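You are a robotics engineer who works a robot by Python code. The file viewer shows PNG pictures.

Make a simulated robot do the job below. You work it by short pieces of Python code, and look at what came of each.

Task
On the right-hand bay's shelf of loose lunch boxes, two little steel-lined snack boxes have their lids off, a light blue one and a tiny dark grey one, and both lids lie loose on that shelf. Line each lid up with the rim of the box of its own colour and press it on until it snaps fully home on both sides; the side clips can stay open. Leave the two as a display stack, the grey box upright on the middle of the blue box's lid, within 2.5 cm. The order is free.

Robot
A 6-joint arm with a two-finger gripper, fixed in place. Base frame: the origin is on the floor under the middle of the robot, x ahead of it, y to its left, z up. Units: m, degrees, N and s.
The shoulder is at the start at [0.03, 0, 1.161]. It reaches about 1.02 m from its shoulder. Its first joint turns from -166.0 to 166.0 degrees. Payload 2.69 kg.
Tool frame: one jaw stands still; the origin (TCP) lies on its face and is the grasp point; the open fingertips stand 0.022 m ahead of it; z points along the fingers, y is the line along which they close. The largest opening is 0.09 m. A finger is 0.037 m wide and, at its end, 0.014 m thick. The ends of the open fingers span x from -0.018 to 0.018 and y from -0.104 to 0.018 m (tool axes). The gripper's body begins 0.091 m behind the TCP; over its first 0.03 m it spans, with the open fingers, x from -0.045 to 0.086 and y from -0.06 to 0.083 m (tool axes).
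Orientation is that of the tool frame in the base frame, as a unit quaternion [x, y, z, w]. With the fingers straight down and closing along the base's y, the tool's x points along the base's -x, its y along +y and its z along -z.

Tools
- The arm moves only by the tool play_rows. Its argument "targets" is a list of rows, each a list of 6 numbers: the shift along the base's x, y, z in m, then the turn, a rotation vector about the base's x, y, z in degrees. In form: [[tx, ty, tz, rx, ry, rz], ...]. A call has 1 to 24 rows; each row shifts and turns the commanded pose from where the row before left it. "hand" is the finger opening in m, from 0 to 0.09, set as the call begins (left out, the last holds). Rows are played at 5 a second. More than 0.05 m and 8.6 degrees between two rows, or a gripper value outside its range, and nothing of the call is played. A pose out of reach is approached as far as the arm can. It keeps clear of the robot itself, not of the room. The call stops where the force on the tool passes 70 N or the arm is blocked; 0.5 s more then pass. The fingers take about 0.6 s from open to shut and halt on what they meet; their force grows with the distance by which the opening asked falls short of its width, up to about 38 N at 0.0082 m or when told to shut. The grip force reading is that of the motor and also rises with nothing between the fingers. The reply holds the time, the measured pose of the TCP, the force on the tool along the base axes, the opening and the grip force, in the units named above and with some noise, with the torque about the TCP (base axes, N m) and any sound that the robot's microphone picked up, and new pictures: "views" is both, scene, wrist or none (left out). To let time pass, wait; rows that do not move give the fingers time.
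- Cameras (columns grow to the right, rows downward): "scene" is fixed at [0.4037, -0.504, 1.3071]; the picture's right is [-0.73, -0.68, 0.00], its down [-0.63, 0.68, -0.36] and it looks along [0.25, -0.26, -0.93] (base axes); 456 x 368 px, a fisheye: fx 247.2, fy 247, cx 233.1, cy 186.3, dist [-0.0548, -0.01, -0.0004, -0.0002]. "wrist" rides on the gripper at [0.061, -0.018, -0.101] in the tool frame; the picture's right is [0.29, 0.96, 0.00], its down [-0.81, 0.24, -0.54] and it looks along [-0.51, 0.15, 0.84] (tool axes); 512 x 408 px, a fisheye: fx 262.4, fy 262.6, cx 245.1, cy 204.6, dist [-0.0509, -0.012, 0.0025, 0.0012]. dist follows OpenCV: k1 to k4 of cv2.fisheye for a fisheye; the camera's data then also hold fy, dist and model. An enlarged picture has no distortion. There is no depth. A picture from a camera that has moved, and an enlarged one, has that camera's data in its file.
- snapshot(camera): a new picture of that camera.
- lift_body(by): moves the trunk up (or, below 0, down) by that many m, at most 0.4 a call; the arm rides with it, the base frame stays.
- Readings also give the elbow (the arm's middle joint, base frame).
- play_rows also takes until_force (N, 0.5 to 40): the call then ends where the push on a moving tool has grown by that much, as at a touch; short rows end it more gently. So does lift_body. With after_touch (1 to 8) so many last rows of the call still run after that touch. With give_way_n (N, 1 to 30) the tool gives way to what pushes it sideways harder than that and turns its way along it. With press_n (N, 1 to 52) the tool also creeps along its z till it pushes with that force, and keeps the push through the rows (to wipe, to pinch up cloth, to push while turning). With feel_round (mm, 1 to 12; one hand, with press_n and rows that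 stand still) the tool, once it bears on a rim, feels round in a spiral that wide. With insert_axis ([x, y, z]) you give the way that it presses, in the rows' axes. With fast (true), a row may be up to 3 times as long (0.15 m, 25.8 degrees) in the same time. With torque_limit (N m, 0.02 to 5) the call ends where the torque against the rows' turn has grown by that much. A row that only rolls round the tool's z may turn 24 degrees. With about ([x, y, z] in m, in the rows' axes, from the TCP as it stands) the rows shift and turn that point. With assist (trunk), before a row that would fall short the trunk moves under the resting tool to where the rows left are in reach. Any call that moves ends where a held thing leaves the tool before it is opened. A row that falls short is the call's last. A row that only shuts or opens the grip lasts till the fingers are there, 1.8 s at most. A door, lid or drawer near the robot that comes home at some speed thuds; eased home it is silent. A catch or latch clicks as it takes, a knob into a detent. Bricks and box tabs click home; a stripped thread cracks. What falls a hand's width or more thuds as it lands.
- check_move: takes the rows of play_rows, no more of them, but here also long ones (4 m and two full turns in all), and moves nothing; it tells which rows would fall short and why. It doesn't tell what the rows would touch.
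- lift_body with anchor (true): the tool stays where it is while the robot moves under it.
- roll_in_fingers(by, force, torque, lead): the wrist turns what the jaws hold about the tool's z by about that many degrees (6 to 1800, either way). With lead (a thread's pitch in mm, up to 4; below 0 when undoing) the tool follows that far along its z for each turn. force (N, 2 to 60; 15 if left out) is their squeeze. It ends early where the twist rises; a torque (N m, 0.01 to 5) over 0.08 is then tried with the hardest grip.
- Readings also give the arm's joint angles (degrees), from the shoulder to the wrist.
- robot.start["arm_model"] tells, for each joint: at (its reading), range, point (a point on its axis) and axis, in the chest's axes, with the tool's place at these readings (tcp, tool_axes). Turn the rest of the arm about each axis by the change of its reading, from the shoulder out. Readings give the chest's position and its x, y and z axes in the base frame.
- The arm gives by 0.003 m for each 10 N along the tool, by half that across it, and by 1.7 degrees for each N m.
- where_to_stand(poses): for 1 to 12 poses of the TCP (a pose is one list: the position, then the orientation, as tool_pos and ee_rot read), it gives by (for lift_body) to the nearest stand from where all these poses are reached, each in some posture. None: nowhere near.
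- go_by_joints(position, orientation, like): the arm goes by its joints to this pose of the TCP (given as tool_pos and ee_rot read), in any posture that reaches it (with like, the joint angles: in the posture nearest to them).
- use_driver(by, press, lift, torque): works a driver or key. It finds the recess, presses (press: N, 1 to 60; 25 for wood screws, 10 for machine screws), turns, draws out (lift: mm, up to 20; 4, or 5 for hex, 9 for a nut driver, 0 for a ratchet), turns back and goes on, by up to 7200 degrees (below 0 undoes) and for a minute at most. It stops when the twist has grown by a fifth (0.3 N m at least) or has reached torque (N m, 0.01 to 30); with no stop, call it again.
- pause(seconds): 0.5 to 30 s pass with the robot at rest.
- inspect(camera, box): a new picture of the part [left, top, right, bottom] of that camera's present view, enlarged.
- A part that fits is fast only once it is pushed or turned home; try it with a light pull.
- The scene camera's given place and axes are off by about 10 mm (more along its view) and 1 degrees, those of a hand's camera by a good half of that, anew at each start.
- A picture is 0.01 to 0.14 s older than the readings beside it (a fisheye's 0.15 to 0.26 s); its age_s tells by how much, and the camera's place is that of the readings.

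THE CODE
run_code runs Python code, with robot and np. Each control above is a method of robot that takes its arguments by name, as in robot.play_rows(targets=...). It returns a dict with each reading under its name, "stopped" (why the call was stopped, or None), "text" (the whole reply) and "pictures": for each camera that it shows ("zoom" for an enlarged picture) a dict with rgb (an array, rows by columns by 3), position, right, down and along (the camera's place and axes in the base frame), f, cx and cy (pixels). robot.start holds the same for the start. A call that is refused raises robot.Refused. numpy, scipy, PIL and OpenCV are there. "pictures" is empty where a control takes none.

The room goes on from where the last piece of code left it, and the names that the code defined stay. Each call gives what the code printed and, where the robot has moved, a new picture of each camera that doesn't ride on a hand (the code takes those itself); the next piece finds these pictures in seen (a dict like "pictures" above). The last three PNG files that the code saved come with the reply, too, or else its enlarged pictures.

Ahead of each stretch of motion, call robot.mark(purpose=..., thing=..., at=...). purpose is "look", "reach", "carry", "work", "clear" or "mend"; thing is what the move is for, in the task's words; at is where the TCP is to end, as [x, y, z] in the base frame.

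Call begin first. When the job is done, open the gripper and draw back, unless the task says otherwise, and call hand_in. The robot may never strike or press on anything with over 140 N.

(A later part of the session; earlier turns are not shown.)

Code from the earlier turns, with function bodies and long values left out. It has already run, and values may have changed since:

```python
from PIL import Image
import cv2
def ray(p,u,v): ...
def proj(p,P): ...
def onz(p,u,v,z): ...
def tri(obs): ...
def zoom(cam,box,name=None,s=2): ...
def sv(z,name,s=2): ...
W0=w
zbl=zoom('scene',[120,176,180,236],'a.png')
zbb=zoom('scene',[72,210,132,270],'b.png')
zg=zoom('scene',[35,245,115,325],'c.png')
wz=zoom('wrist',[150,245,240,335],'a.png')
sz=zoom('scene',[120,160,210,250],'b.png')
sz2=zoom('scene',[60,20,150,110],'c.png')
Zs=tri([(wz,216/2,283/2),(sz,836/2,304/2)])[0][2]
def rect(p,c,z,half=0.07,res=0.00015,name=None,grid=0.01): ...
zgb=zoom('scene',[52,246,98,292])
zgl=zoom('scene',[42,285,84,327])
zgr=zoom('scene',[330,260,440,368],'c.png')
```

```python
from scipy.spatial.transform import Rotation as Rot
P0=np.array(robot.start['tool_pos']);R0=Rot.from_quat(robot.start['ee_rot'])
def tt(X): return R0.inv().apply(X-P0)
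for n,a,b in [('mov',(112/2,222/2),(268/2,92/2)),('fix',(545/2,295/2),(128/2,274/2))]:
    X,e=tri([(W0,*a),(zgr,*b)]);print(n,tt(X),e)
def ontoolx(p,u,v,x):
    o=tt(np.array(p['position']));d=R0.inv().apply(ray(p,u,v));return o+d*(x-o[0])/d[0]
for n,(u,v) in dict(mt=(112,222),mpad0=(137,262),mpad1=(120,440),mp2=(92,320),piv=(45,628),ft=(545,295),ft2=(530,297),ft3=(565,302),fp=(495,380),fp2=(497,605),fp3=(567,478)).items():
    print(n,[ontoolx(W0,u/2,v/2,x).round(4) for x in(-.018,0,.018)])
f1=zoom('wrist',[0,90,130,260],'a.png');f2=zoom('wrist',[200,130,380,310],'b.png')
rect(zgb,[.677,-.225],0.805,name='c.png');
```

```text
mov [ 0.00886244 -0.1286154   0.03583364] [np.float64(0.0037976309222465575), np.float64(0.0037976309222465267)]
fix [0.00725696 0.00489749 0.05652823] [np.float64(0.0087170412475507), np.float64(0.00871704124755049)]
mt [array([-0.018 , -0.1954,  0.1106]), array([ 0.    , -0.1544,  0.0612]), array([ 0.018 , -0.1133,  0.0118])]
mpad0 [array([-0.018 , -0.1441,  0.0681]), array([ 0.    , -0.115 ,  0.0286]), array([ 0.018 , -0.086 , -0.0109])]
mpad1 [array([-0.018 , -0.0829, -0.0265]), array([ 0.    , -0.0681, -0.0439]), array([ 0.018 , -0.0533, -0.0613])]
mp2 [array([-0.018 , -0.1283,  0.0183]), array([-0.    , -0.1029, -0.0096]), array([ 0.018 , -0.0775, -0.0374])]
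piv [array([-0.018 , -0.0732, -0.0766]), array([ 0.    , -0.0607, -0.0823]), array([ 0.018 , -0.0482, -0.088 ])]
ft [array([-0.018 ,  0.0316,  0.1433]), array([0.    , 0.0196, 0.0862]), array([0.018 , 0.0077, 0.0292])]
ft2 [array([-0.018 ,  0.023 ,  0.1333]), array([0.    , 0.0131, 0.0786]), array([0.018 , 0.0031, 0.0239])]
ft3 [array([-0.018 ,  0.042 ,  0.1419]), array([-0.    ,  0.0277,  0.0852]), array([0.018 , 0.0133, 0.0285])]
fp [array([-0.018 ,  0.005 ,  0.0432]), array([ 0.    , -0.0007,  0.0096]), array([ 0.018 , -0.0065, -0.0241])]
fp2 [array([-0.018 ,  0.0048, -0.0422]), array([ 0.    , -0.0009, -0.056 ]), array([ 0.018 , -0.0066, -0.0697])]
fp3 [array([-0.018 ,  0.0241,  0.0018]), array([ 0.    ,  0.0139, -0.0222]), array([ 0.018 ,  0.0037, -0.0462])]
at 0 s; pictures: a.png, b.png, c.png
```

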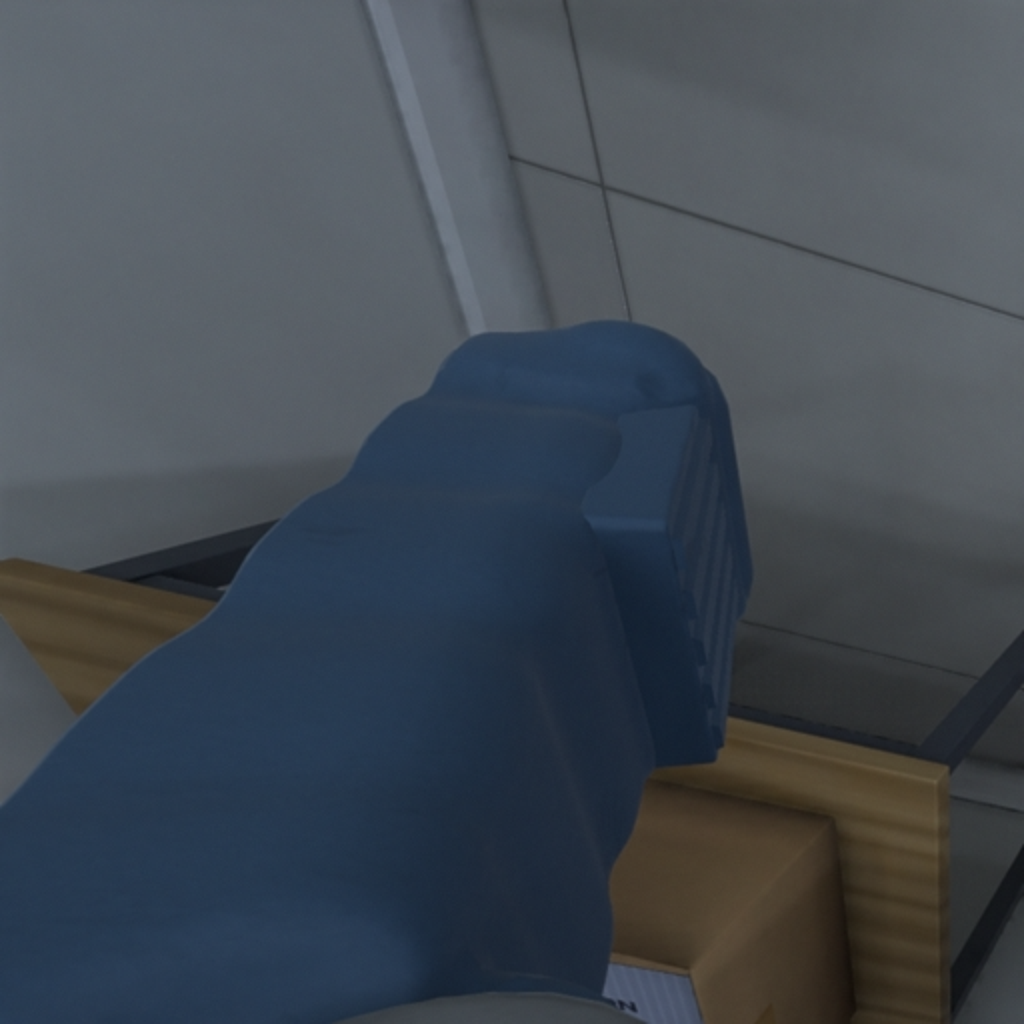

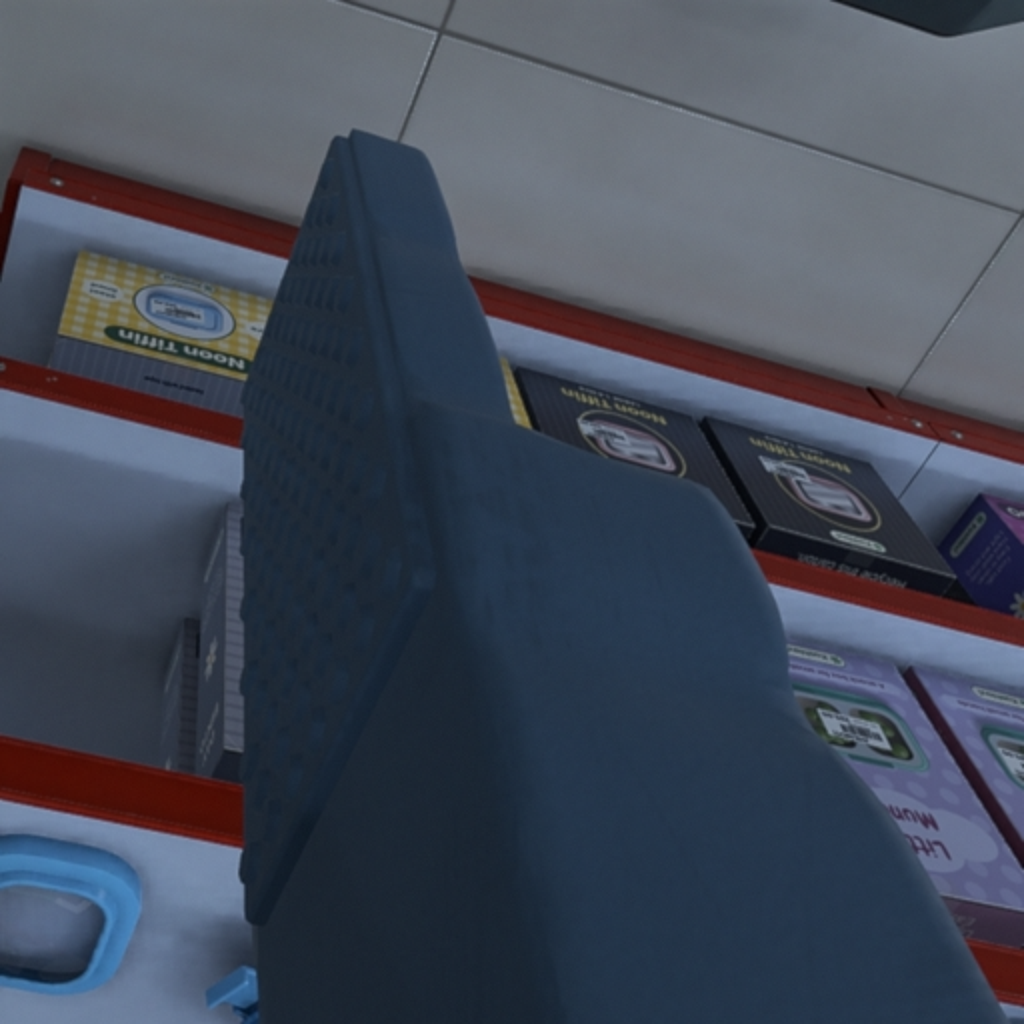

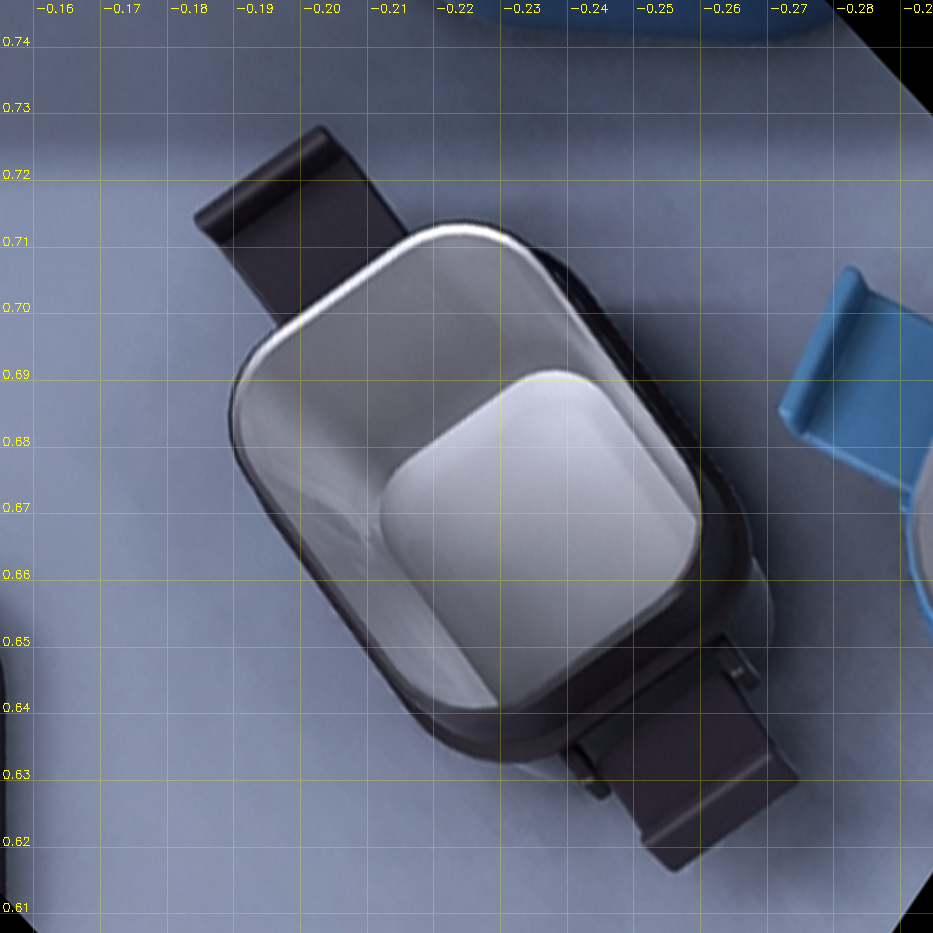

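```python
def sym(p,a,b):
    o=tt(np.array(p['position']));d1=R0.inv().apply(ray(p,a[0]/2,a[1]/2));d2=R0.inv().apply(ray(p,b[0]/2,b[1]/2))
    d1/=np.linalg.norm(d1[1:]);d2/=np.linalg.norm(d2[1:])
    t=-2*o[0]/(d1[0]+d2[0])
    return (o+t*d1).round(4),(o+t*d2).round(4)
print(sym(f1,(665,525),(715,760)))
print(sym(f1,(697,405),(748,590)))
print(sym(f2,(425,580),(255,920)))
print(sym(f2,(337,138),(245,380)))
def bright(z,name,g=0.55,s=2):
    im=(255*(z['rgb']/255.)**g).astype(np.uint8)
    lab=cv2.cvtColor(im,cv2.COLOR_RGB2LAB);lab[...,0]=cv2.createCLAHE(3,(4,4)).apply(lab[...,0]);im=cv2.cvtColor(lab,cv2.COLOR_LAB2RGB)
    Image.fromarray(im).resize((im.shape[1]*s,im.shape[0]*s),Image.BICUBIC).save(name)
f3=zoom('wrist',[10,100,90,180]);bright(f3,'a.png')
g2=zoom('scene',[380,272,440,332]);bright(g2,'b.png')
g3=zoom('scene',[330,328,380,368]);bright(g3,'c.png')
```

```text
(array([ 0.015 , -0.0796, -0.03  ]), array([-0.015 , -0.0797, -0.0301]))
(array([ 0.0138, -0.0999,  0.0027]), array([-0.0138, -0.0983,  0.0039]))
(array([ 0.0166,  0.0046, -0.0443]), array([-0.0166,  0.0044, -0.0442]))
(array([0.0162, 0.0045, 0.0305]), array([-0.0162,  0.0039,  0.0306]))
at 0 s; pictures: a.png, b.png, c.png
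```

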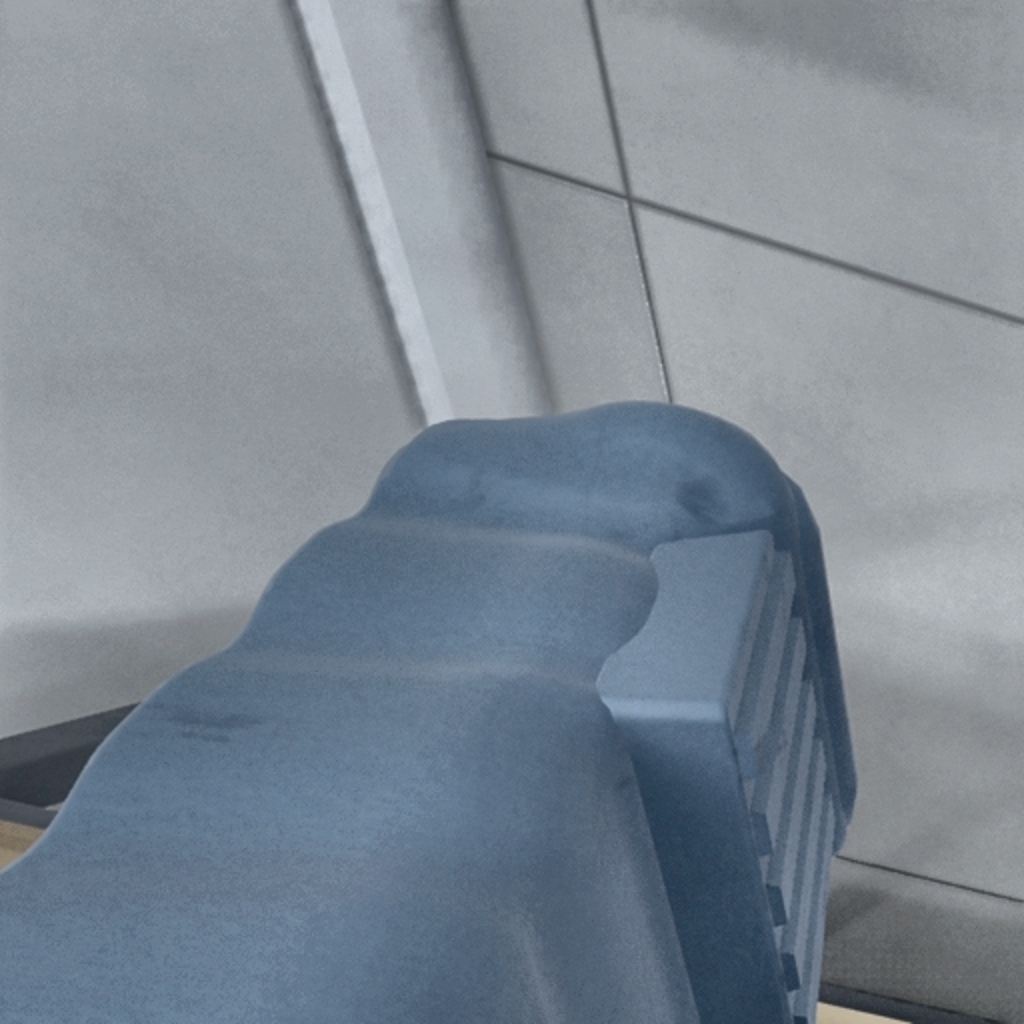

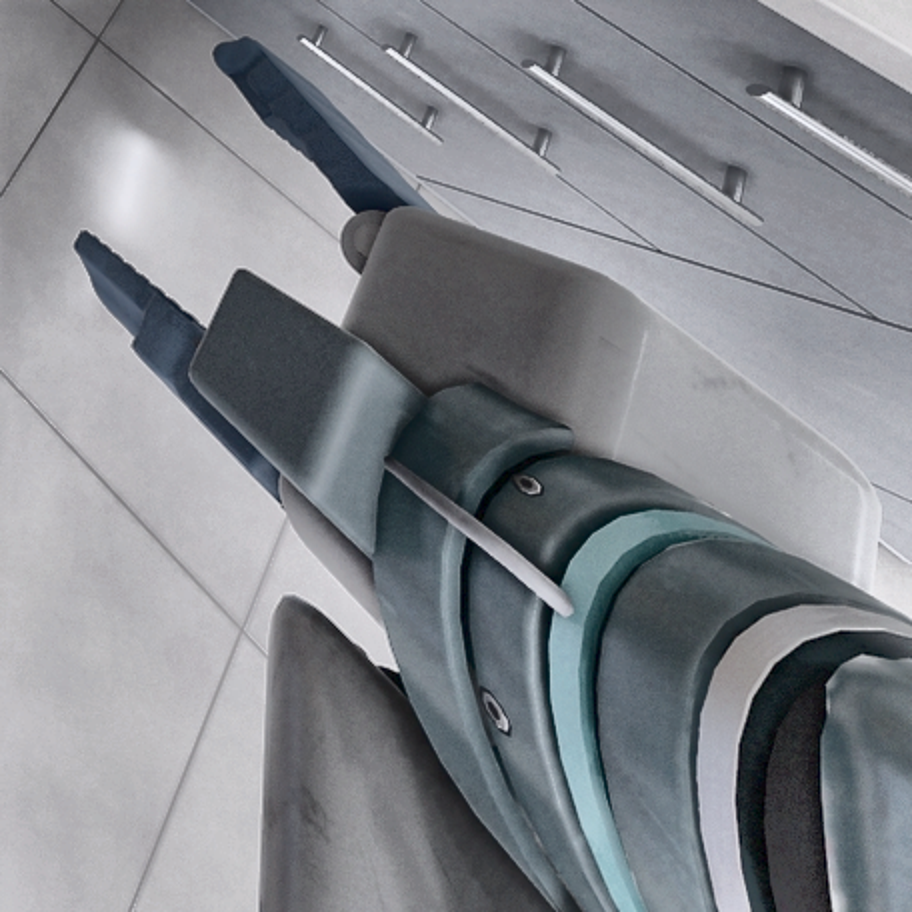

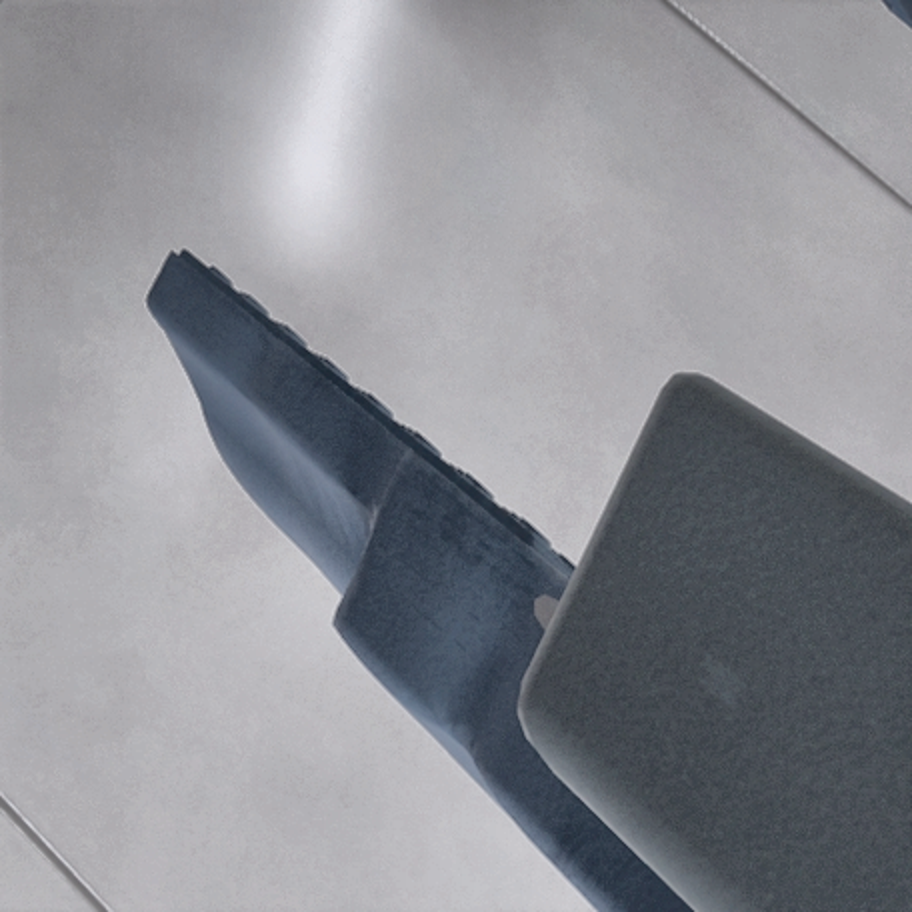

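```python
def onx(p,u,v,x):
    d=ray(p,u,v);o=np.array(p['position']);return o+d*(x-o[0])/d[0]
print('back corner',onz(W0,310/2,712/2,Zs))
print('strip low',onx(wz,216/2,283/2,.592),onx(wz,258/2,170/2,.589),onx(wz,358/2,229/2,.588))
print('strip low sc',onx(sz,836/2,304/2,.592),onx(sz,857/2,355/2,.589),onx(sz,788/2,404/2,.588))
for x in (.68,.70,.72,.74):
    print(x,onx(sz2,755/2,645/2,x),onx(sz2,808/2,742/2,x-.003),onx(sz2,725/2,760/2,x-.004))
# wrist silhouettes
def axd(p,u,v):
    o=tt(np.array(p['position']));d=R0.inv().apply(ray(p,u/2,v/2));t=-(o[:2]@d[:2])/(d[:2]@d[:2]);X=o+t*d;return X.round(3),np.hypot(*X[:2]).round(3)
for uv in [(600,455),(700,490),(830,560),(900,610),(385,630),(420,735),(560,905)]: print(uv,axd(g2,*uv))
u1=zoom('scene',[0,20,140,240],'a.png')
u2=zoom('wrist',[100,330,250,408],'b.png')
```

```text
back corner [ 1.10169023 -0.5980891   0.77019258]
strip low [ 0.592      -0.59634501  0.77025968] [ 0.589      -0.59617922  0.7387941 ] [ 0.588      -0.57032131  0.75090866]
strip low sc [ 0.592      -0.59855518  0.77150273] [ 0.589      -0.59801169  0.73709727] [ 0.588      -0.57321754  0.7514739 ]
0.68 [ 0.68      -0.5903681  1.1077662] [ 0.677      -0.58979623  1.07831996] [ 0.676      -0.56602914  1.08883928]
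0.7 [ 0.7        -0.59661986  1.09333741] [ 0.697      -0.59607477  1.06157791] [ 0.696      -0.57058508  1.07280838]
0.72 [ 0.72       -0.60287163  1.07890861] [ 0.717      -0.6023533   1.04483587] [ 0.716      -0.57514102  1.05677748]
0.74 [ 0.74       -0.60912339  1.06447982] [ 0.737      -0.60863184  1.02809382] [ 0.736      -0.57969696  1.04074658]
(600, 455) (array([-0.009, -0.033, -0.125]), np.float64(0.034))
(700, 490) (array([-0.01 , -0.036, -0.138]), np.float64(0.038))
(830, 560) (array([-0.01 , -0.036, -0.15 ]), np.float64(0.038))
(900, 610) (array([-0.01 , -0.035, -0.155]), np.float64(0.036))
(385, 630) (array([-0.001,  0.02 , -0.096]), np.float64(0.02))
(420, 735) (array([-0.002,  0.029, -0.107]), np.float64(0.029))
(560, 905) (array([-0.002,  0.03 , -0.127]), np.float64(0.03))
at 0 s; pictures: a.png, b.png
```

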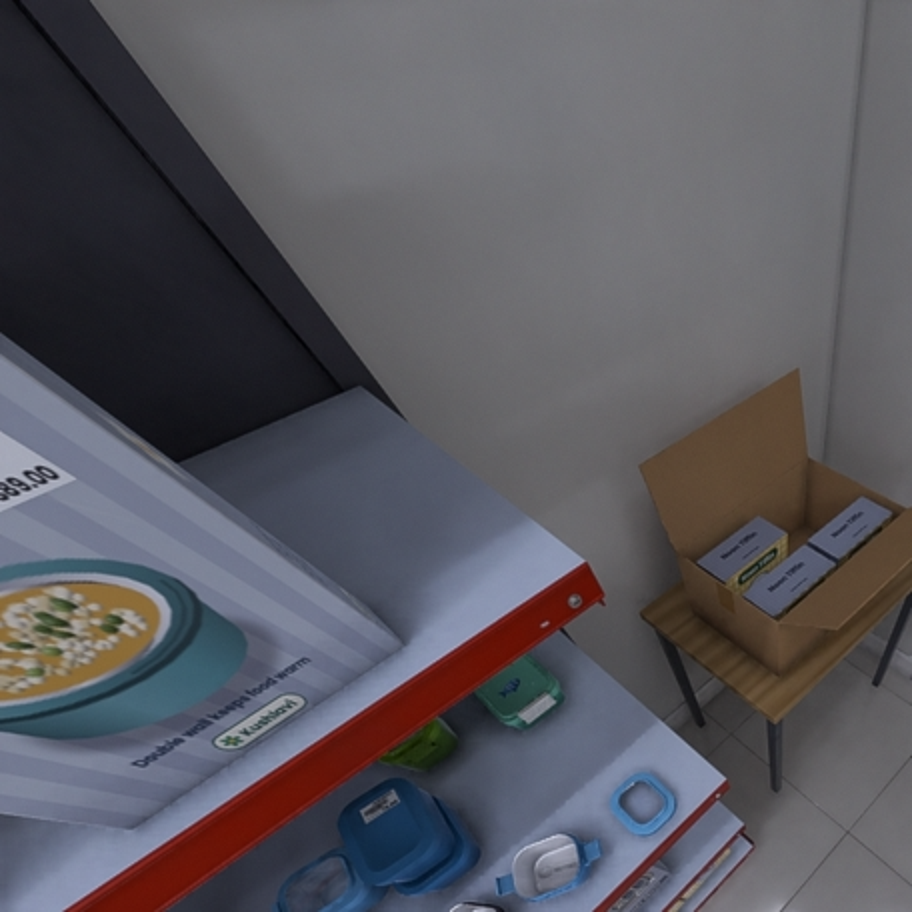

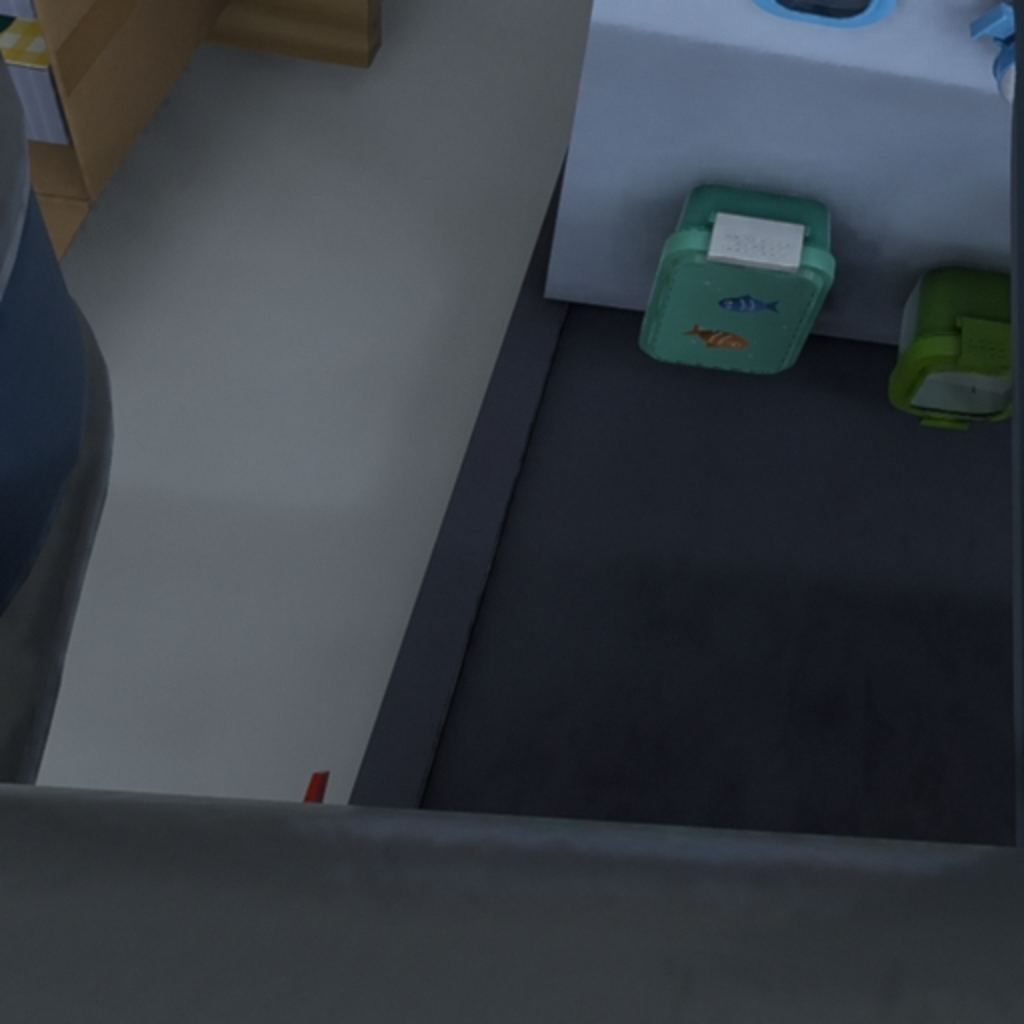

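```python
import time
print('upper tab',tri([(u2,322/2,773/2),(sz2,809/2,771/2)]))
t=time.time()
for i in range(3):
    r=robot.snapshot(camera='wrist');w=r['pictures']['wrist'];print(w['position'],w['right'],w['along'],r.get('tool_pos'),r.get('clock'))
print(time.time()-t, r.keys())
t=time.time();z=zoom('wrist',[100,100,230,230]);print(time.time()-t)
Rdown=Rot.from_quat([0,1,0,0])
def ori(yaw,tilt,roll=0):
    return Rot.from_euler('z',yaw,degrees=True)*Rot.from_euler('x',roll,degrees=True)*Rot.from_euler('y',-tilt,degrees=True)*Rdown
print(ori(0,10).as_matrix().round(3))
poses=[[.652,-.443,.795,*ori(0,10).as_quat()],[.628,-.323,.84,*ori(65,10).as_quat()],[.64,-.07,.795,*ori(0,10).as_quat()],[.66,-.2,.82,*ori(35,10).as_quat()],[.635,-.33,.9,*ori(65,10).as_quat()]]
print(robot.where_to_stand(poses=[[float(x) for x in q] for q in poses])['text'])
```

```text
upper tab (array([ 0.68694021, -0.59063584,  1.06212637]), [np.float64(0.0018304912761288967), np.float64(0.0018304912761289169)])
[ 0.1544 -0.5378  1.1356] [-0.2879  0.9576  0.0014] [ 0.5128  0.1554 -0.8444] None None
[ 0.1544 -0.5378  1.1356] [-0.2879  0.9576  0.0014] [ 0.5128  0.1554 -0.8444] None None
[ 0.1544 -0.5378  1.1356] [-0.2879  0.9576  0.0014] [ 0.5128  0.1554 -0.8444] None None
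1.2371487617492676 dict_keys(['stopped', 'text', 'taken', 'pictures'])
0.4099893569946289
[[-0.985  0.     0.174]
 [ 0.     1.     0.   ]
 [-0.174  0.    -0.985]]
by: -0.1
at 0 s; pictures: scene, 023_zoom.png
```

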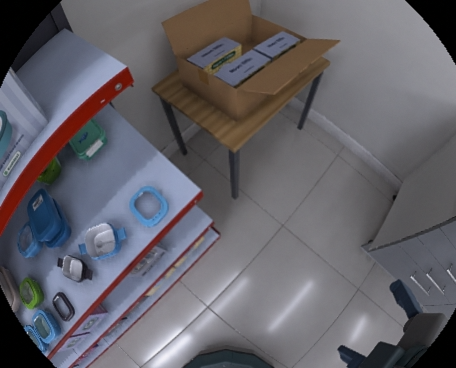

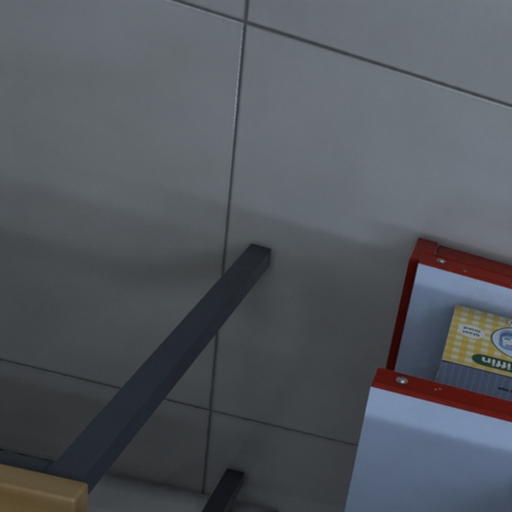

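```python
def rowsfor(seq,p=None,R=None):
    p=P0 if p is None else p;R=R0 if R is None else R;rows=[]
    for q,Q in seq:
        q=np.array(q,float);rows.append([float(x) for x in np.r_[q-p,(Q*R.inv()).as_rotvec(degrees=True)]]);p,R=q,Q
    return rows
seq=[([.47,-.47,.90],ori(0,10)),([.63,-.44,.85],ori(0,10))]+[(q[:3],Rot.from_quat(q[3:])) for q in poses]
print(robot.check_move(targets=rowsfor(seq))['text'])
for q in poses: print(robot.where_to_stand(poses=[[float(x) for x in q]])['text'])
def mosaic(cam,box=None,step=85):
    base=robot.snapshot(camera=cam)['pictures'][cam];H,W=base['rgb'].shape[:2]
    l,t,r,b=box or (0,0,W,H)
    nx=int(np.ceil((r-l)/step));ny=int(np.ceil((b-t)/step));T=[]
    for i in range(ny):
        for j in range(nx):
            bx=[l+(r-l)*j/nx-4,t+(b-t)*i/ny-4,l+(r-l)*(j+1)/nx+4,t+(b-t)*(i+1)/ny+4]
            bx=[int(max(0,bx[0])),int(max(0,bx[1])),int(min(W,bx[2])),int(min(H,bx[3]))]
            try: T.append(zoom(cam,bx))
            except robot.Refused as e: pass
    # compose a 5x fisheye picture
    s=5;big=dict(base);big['f']=base['f']*s;big['fy']=base['fy']*s;big['cx']=(base['cx']+.5)*s-.5;big['cy']=(base['cy']+.5)*s-.5
    im=cv2.resize(base['rgb'],(W*s,H*s),interpolation=cv2.INTER_CUBIC).astype(np.float32);low=im.copy()
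    vv,uu=np.mgrid[0:H*s,0:W*s].astype(np.float32)
    xd=(uu-big['cx'])/big['f'];yd=(vv-big['cy'])/big['fy'];td=np.hypot(xd,yd)+1e-9;th=td.copy();k=base['dist']
    for i in range(12): th=np.minimum(td/(1+k[0]*th**2+k[1]*th**4+k[2]*th**6+k[3]*th**8),1.5)
    x=(np.tan(th)*xd/td).astype(np.float32);y=(np.tan(th)*yd/td).astype(np.float32)
    acc=low*1e-3;wt=np.full(x.shape,1e-3,np.float32)
    for z in T:
        h,w=z['rgb'].shape[:2];u=(z['cx']+z['f']*x).astype(np.float32);v=(z['cy']+z['f']*y).astype(np.float32)
        m=np.clip(np.minimum(np.minimum(u,w-1-u),np.minimum(v,h-1-v))/20,0,1)
        if (m>0).sum()<100: continue
        ys,xs=np.where(m>0);sl=np.s_[ys.min():ys.max()+1,xs.min():xs.max()+1]
        t_=cv2.remap(z['rgb'],u[sl],v[sl],cv2.INTER_CUBIC).astype(np.float32);mm=m[sl]
        ok=(mm>0)&(low[sl].sum(2)>15)
        if ok.sum()<100: continue
        g=low[sl][ok].mean(0)/t_[ok].mean(0);mm=mm*(z['f']/1000)**4
        acc[sl]+=t_*g*mm[...,None];wt[sl]+=mm
    big['rgb']=np.clip(acc/wt[...,None],0,255).astype(np.uint8);big['base']=base;big['tiles']=T;big['cam']=cam
    return big
t=time.time()
MS0=mosaic('scene',(0,100,330,368),70);MW0=mosaic('wrist',(60,40,400,390),88)
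print(time.time()-t)
Image.fromarray(MS0['rgb'][700:1840,0:1250]).save('a.png');Image.fromarray(MW0['rgb']).resize((1280,1020)).save('b.png')
```

```text
every row is in reach
by: -0.1
by: 0.0
by: 0.0
by: -0.1
by: 0.0
18.57163429260254
at 0 s; pictures: scene, a.png, b.png
```

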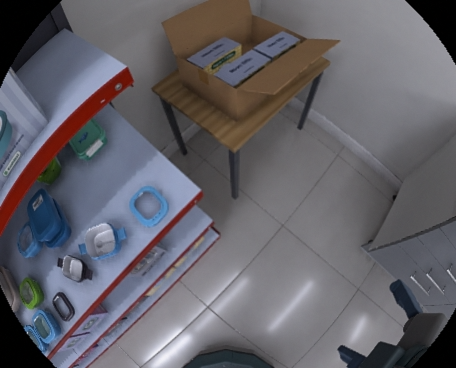

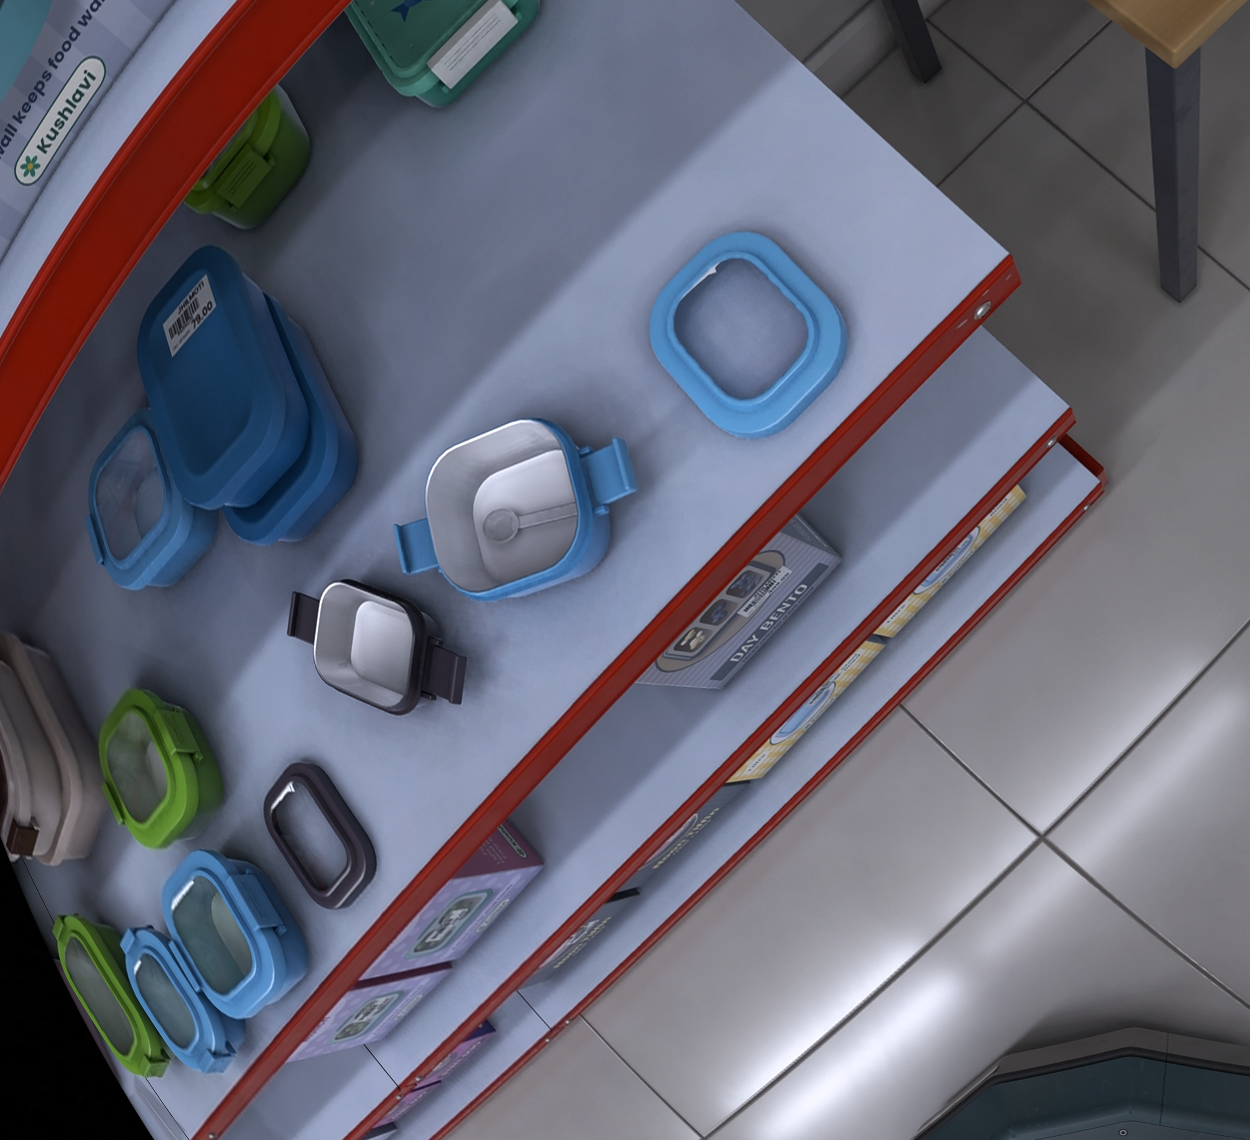

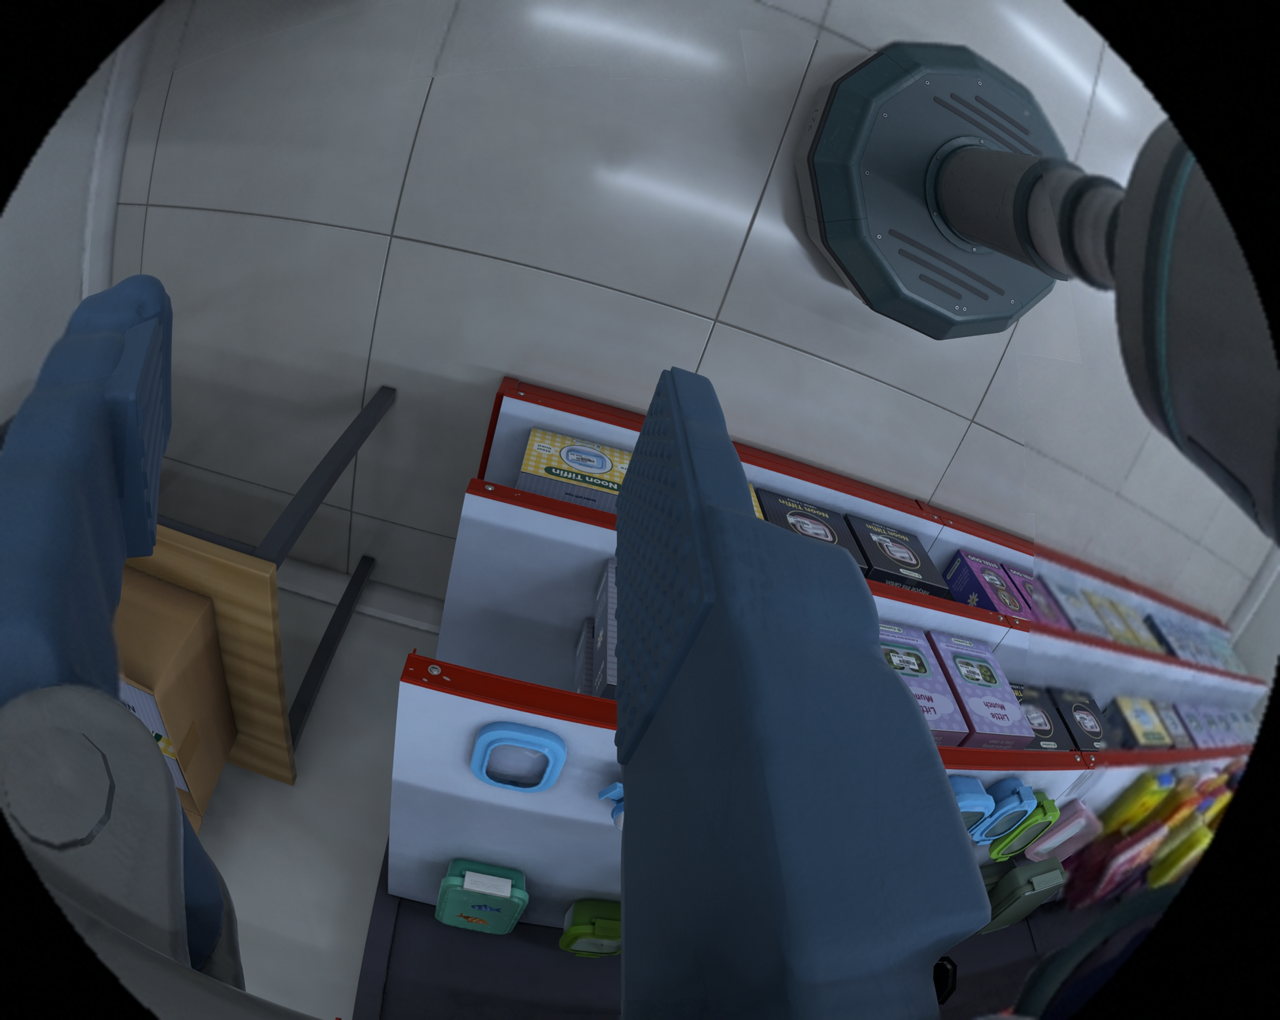

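```python
from scipy.spatial.transform import Slerp
last=robot.start
def cur(): return np.array(last['tool_pos']),Rot.from_quat(last['ee_rot'])
def show(r):
    print({k:r.get(k) for k in('stopped','clock','tool_pos','ee_rot','contact_force','wrist_torque','width','gripper_force','joint angles')})
    ex=[l for l in r['text'].split('\n') if not any(l.startswith(k) for k in('clock','tool_pos','ee_rot','contact_force:','wrist_torque','width','gripper_force','joint angles','elbow','trunk','chest'))]
    if ex: print('  ',' | '.join(ex))
def play(rows,**kw):
    global last
    last=robot.play_rows(targets=[[float(x) for x in r] for r in rows],**kw);show(last);return last
def path(pts,Rt=None,speed=0.2,rspeed=38,start=None,rs=(0,1),nmin=2):
    p,R=start or cur();Rt=R if Rt is None else Rt
    C=np.array([p]+[np.array(q,float) for q in pts]);n=len(C)-1
    from math import comb
    s=np.linspace(0,1,400);B=sum(comb(n,i)*(s**i*(1-s)**(n-i))[:,None]*C[i] for i in range(n+1))
    L=np.r_[0,np.cumsum(np.linalg.norm(np.diff(B,axis=0),axis=1))];ang=np.degrees((Rt*R.inv()).magnitude())
    N=int(max(nmin,np.ceil(1.5*L[-1]/speed/.2),np.ceil(1.5*ang/(rs[1]-rs[0])/rspeed/.2)));N=min(N,24)
    u=np.linspace(0,1,N+1);u=3*u**2-2*u**3
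    Q=np.c_[[np.interp(u*L[-1],L,B[:,k]) for k in range(3)]].T
    sl=Slerp([0,1],Rot.concatenate([R,Rt]));RR=sl(np.clip((u-rs[0])/(rs[1]-rs[0]),0,1))
    return [np.r_[Q[i+1]-Q[i],(RR[i+1]*RR[i].inv()).as_rotvec(degrees=True)] for i in range(N)]
rows=path([[.30,-.49,.88],[.53,-.445,.875]],ori(0,10),speed=.24)
print(len(rows),np.abs(rows).max(0))
robot.mark(purpose='reach',thing='light blue lid',at=[.652,-.441,.796])
play(rows,hand=0.08)
L1=last;MW1=mosaic('wrist',(0,40,440,390),88)
Image.fromarray(MW1['rgb']).resize((1280,1020)).save('b.png')
```

```text
12 [4.31132770e-02 9.52808123e-03 2.73557910e-02 1.41556756e-02
 1.25261682e+00 1.23846114e-03]
{'stopped': None, 'clock': 3.6, 'tool_pos': [0.5306, -0.4454, 0.8767], 'ee_rot': [0.0, 0.996, 0.0, 0.088], 'contact_force': [0.3, -0.1, -1.3], 'wrist_torque': [-0.03, -0.01, -0.02], 'width': 0.0798, 'gripper_force': 0.0, 'joint angles': [44.2, 54.3, 0.0, 83.4, 12.1, 35.3, -53.7]}
   joints allow a turn about the tool's z of: [220.0, -120.0]
at 4 s; pictures: scene, b.png
```

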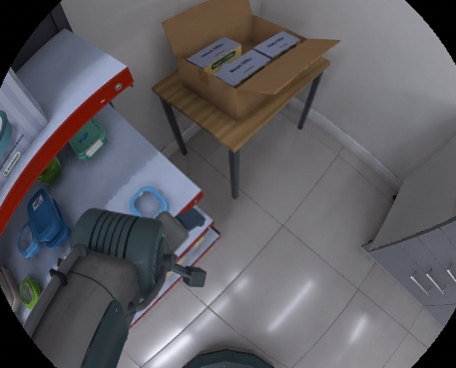

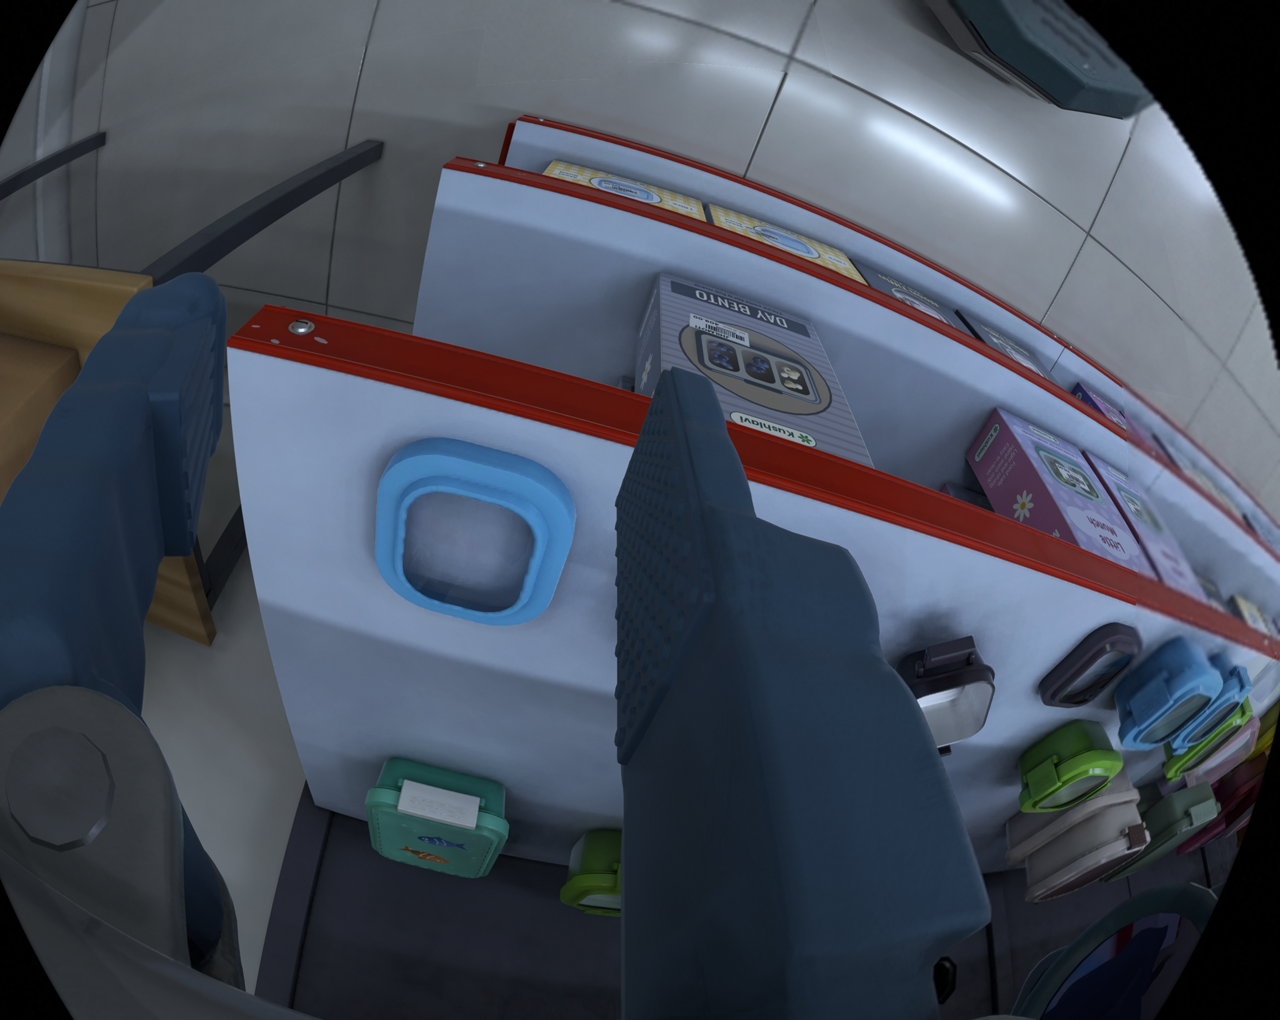

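```python
from scipy.optimize import least_squares
CAL={'scene':np.zeros(6),'wrist':np.zeros(6)}
def cR(p):
    M=np.c_[p['right'],p['down'],p['along']];U,_,Vt=np.linalg.svd(M);return U@Vt
def fix(p,cal=None,extra=None):
    c=(cal or CAL)[p['cam']];
    if extra is None: extra=p.get('extra',0)
    c=c+extra;M=cR(p);q=dict(p);q['position']=np.array(p['position'])+M@c[:3];M=M@Rot.from_rotvec(c[3:]).as_matrix()
    q['right'],q['down'],q['along']=M.T;return q
# nominal camera in tool frame
def cam_in_tool(M,r):
    R=Rot.from_quat(r['ee_rot']);return R.inv().apply(np.array(M['position'])-r['tool_pos']),R.inv().as_matrix()@cR(M)
for M,r in((MW0,robot.start),(MW1,L1)): a,b=cam_in_tool(M,r);print(a.round(4),b.T.round(4))
def patch(p,X,n,size,N):
    n=np.array(n,float);a=np.cross(n,[0,1,0]);a/=np.linalg.norm(a);b=np.cross(n,a)
    g=(np.arange(N)-(N-1)/2)*size/N;G=np.array(X)+g[:,None,None]*a+g[None,:,None]*b
    uv=proj(p,G.reshape(-1,3)).astype(np.float32).reshape(N,N,2)
    return cv2.remap(p['rgb'],uv[...,0],uv[...,1],cv2.INTER_LINEAR),a,b
LM={}
LM['A']=(onz(MW0,786,472,0),[0,0,1],.08);LM['B']=(onz(MW0,1432,640,0),[0,0,1],.08);LM['C']=(onz(MW0,1944,842,0),[0,0,1],.08);LM['D']=(onz(MW0,704,1024,0),[0,0,1],.08)
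LM['s1']=(tri([(MW0,868,1340),(MW1,602,654)])[0],[-1,0,0],.02)
LM['s2']=(tri([(MW0,978,976),(MW1,962,330)])[0],[-1,0,0],.02)
LM['s3']=(tri([(MW0,1042,790),(MW1,1082,240)])[0],[-1,0,0],.02)
LM['fish']=(tri([(MW0,984,1814),(MW1,878,1684)])[0],[0,0,1],.05)
LM['bento']=(tri([(MS0,765,1290),(MW1,1440,660)])[0],[-1,0,0],.06)
LM['noon']=(tri([(MW0,1168,918),(MW1,1250,378)])[0],[-1,0,0],.08)
rowsim=[]
for M in (MS0,MW0,MW1):
    rowsim.append(np.hstack([patch(M,X,n,s*2.5,130)[0] for k,(X,n,s) in LM.items()]))
Image.fromarray(np.vstack(rowsim)).save('a.png')
for k,v in LM.items(): print(k,v[0].round(4))
wr=zoom('scene',[50,180,220,350],'b.png')
```

```text
[ 0.0591 -0.0196 -0.101 ] [[ 0.2879  0.9577  0.0011]
 [-0.8078  0.2435 -0.5369]
 [-0.5144  0.1537  0.8437]]
[ 0.0616 -0.018  -0.1034] [[ 2.883e-01  9.576e-01  3.000e-04]
 [-8.085e-01  2.435e-01 -5.357e-01]
 [-5.131e-01  1.542e-01  8.444e-01]]
A [ 0.3987 -0.8733  0.    ]
B [ 0.4    -0.2708  0.    ]
C [0.4026 0.3379 0.    ]
D [ 1.0069 -0.8769  0.    ]
s1 [ 0.5901 -0.5697  0.7483]
s2 [ 0.5902 -0.5673  0.4329]
s3 [ 0.5896 -0.5648  0.125 ]
fish [ 0.9149 -0.4618  0.8315]
bento [ 0.6037 -0.3758  0.6163]
noon [ 0.6343 -0.439   0.2072]
at 4 s; pictures: a.png, b.png
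```

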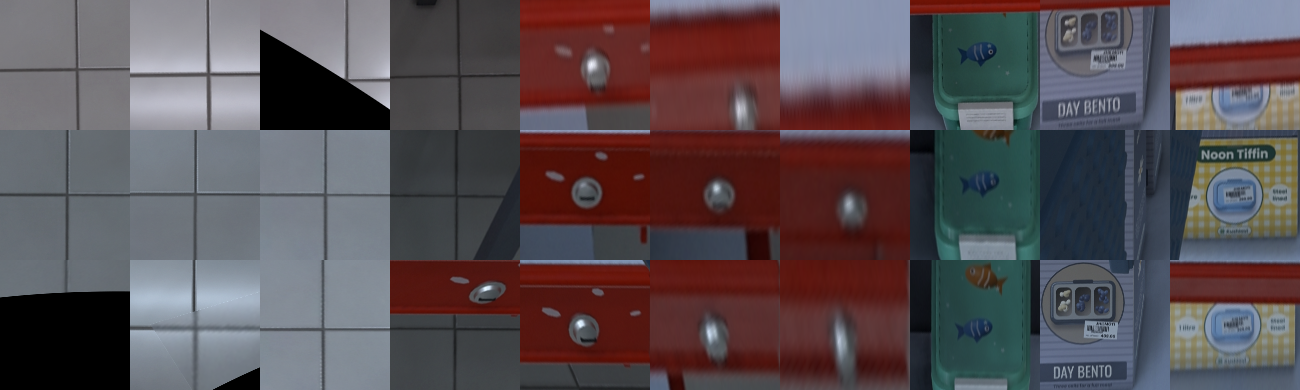

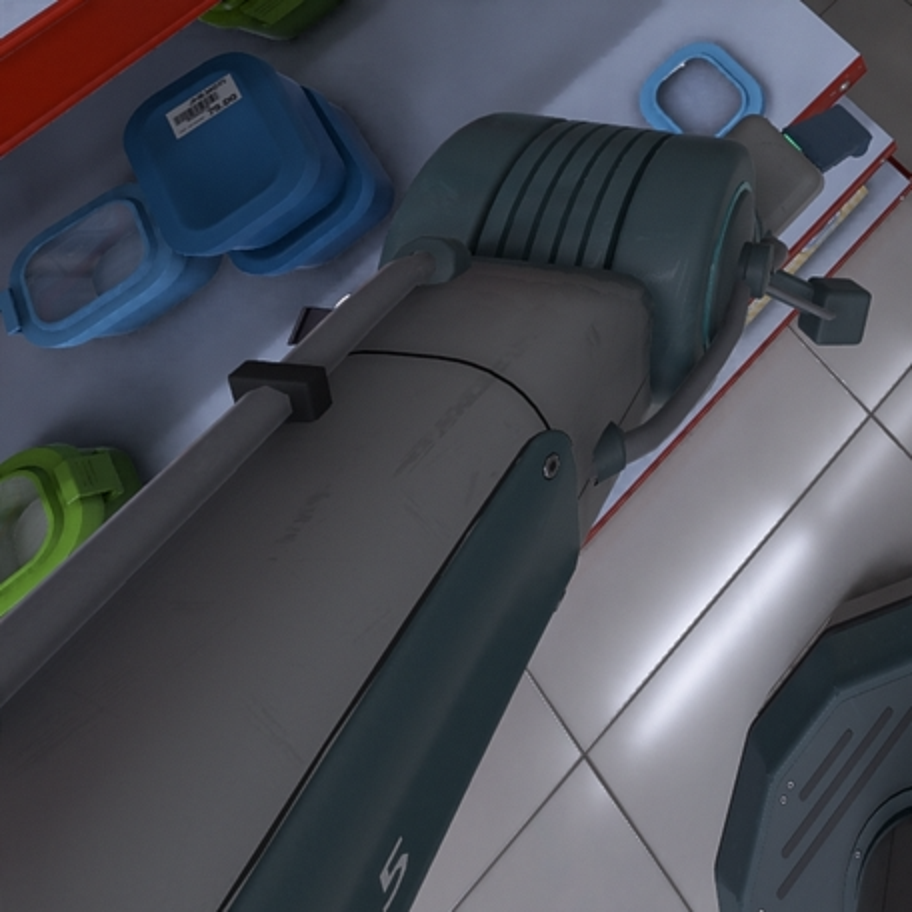

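```python
print(MW1['position'],MW1['along'])
for i in range(2):
    r=robot.pause(seconds=0.5);show(r);w=robot.snapshot(camera='wrist')['pictures']['wrist'];print(w['position'],w['along'],r['chest position'])
print(L1['text'])
```

```text
[ 0.4518 -0.4634  0.9677] [ 0.6532  0.1542 -0.7414]
{'stopped': None, 'clock': 4.1, 'tool_pos': [0.5308, -0.4455, 0.8766], 'ee_rot': [0.0, 0.996, 0.0, 0.088], 'contact_force': [0.2, 0.8, 0.5], 'wrist_torque': [0.02, -0.02, 0.0], 'width': 0.0798, 'gripper_force': 0.1, 'joint angles': [44.2, 54.4, 0.0, 83.3, 12.1, 35.4, -53.7]}
   mean force: [-0.05, -0.1, -0.07]
[ 0.4519 -0.4635  0.9676] [ 0.653   0.1544 -0.7415] [0.003, -0.0023, 1.1589]
{'stopped': None, 'clock': 4.6, 'tool_pos': [0.5308, -0.4455, 0.8767], 'ee_rot': [0.0, 0.996, 0.0, 0.088], 'contact_force': [0.2, 0.3, 0.0], 'wrist_torque': [-0.01, -0.03, 0.02], 'width': 0.0798, 'gripper_force': 0.1, 'joint angles': [44.2, 54.4, 0.0, 83.3, 12.1, 35.4, -53.7]}
   mean force: [0.03, -0.13, -0.18]
[ 0.4519 -0.4635  0.9677] [ 0.653   0.1544 -0.7415] [0.003, -0.0023, 1.1589]
clock: 3.6
tool_pos: [0.5306, -0.4454, 0.8767]
ee_rot: [0.0, 0.996, 0.0, 0.088]
contact_force: [0.3, -0.1, -1.3]
wrist_torque: [-0.03, -0.01, -0.02]
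width: 0.0798
gripper_force: 0.0
joint angles: [44.2, 54.3, 0.0, 83.4, 12.1, 35.3, -53.7]
elbow: [0.283, -0.248, 1.3645]
joints allow a turn about the tool's z of: [220.0, -120.0]
trunk travel left (down, up): [-0.229, 0.311]
chest position: [0.003, -0.0022, 1.1589]
chest axes: [[1.0, 0.0, -0.0029], [0.0, 1.0, 0.0024], [0.0029, -0.0024, 1.0]]
at 5 s; pictures: scene
```

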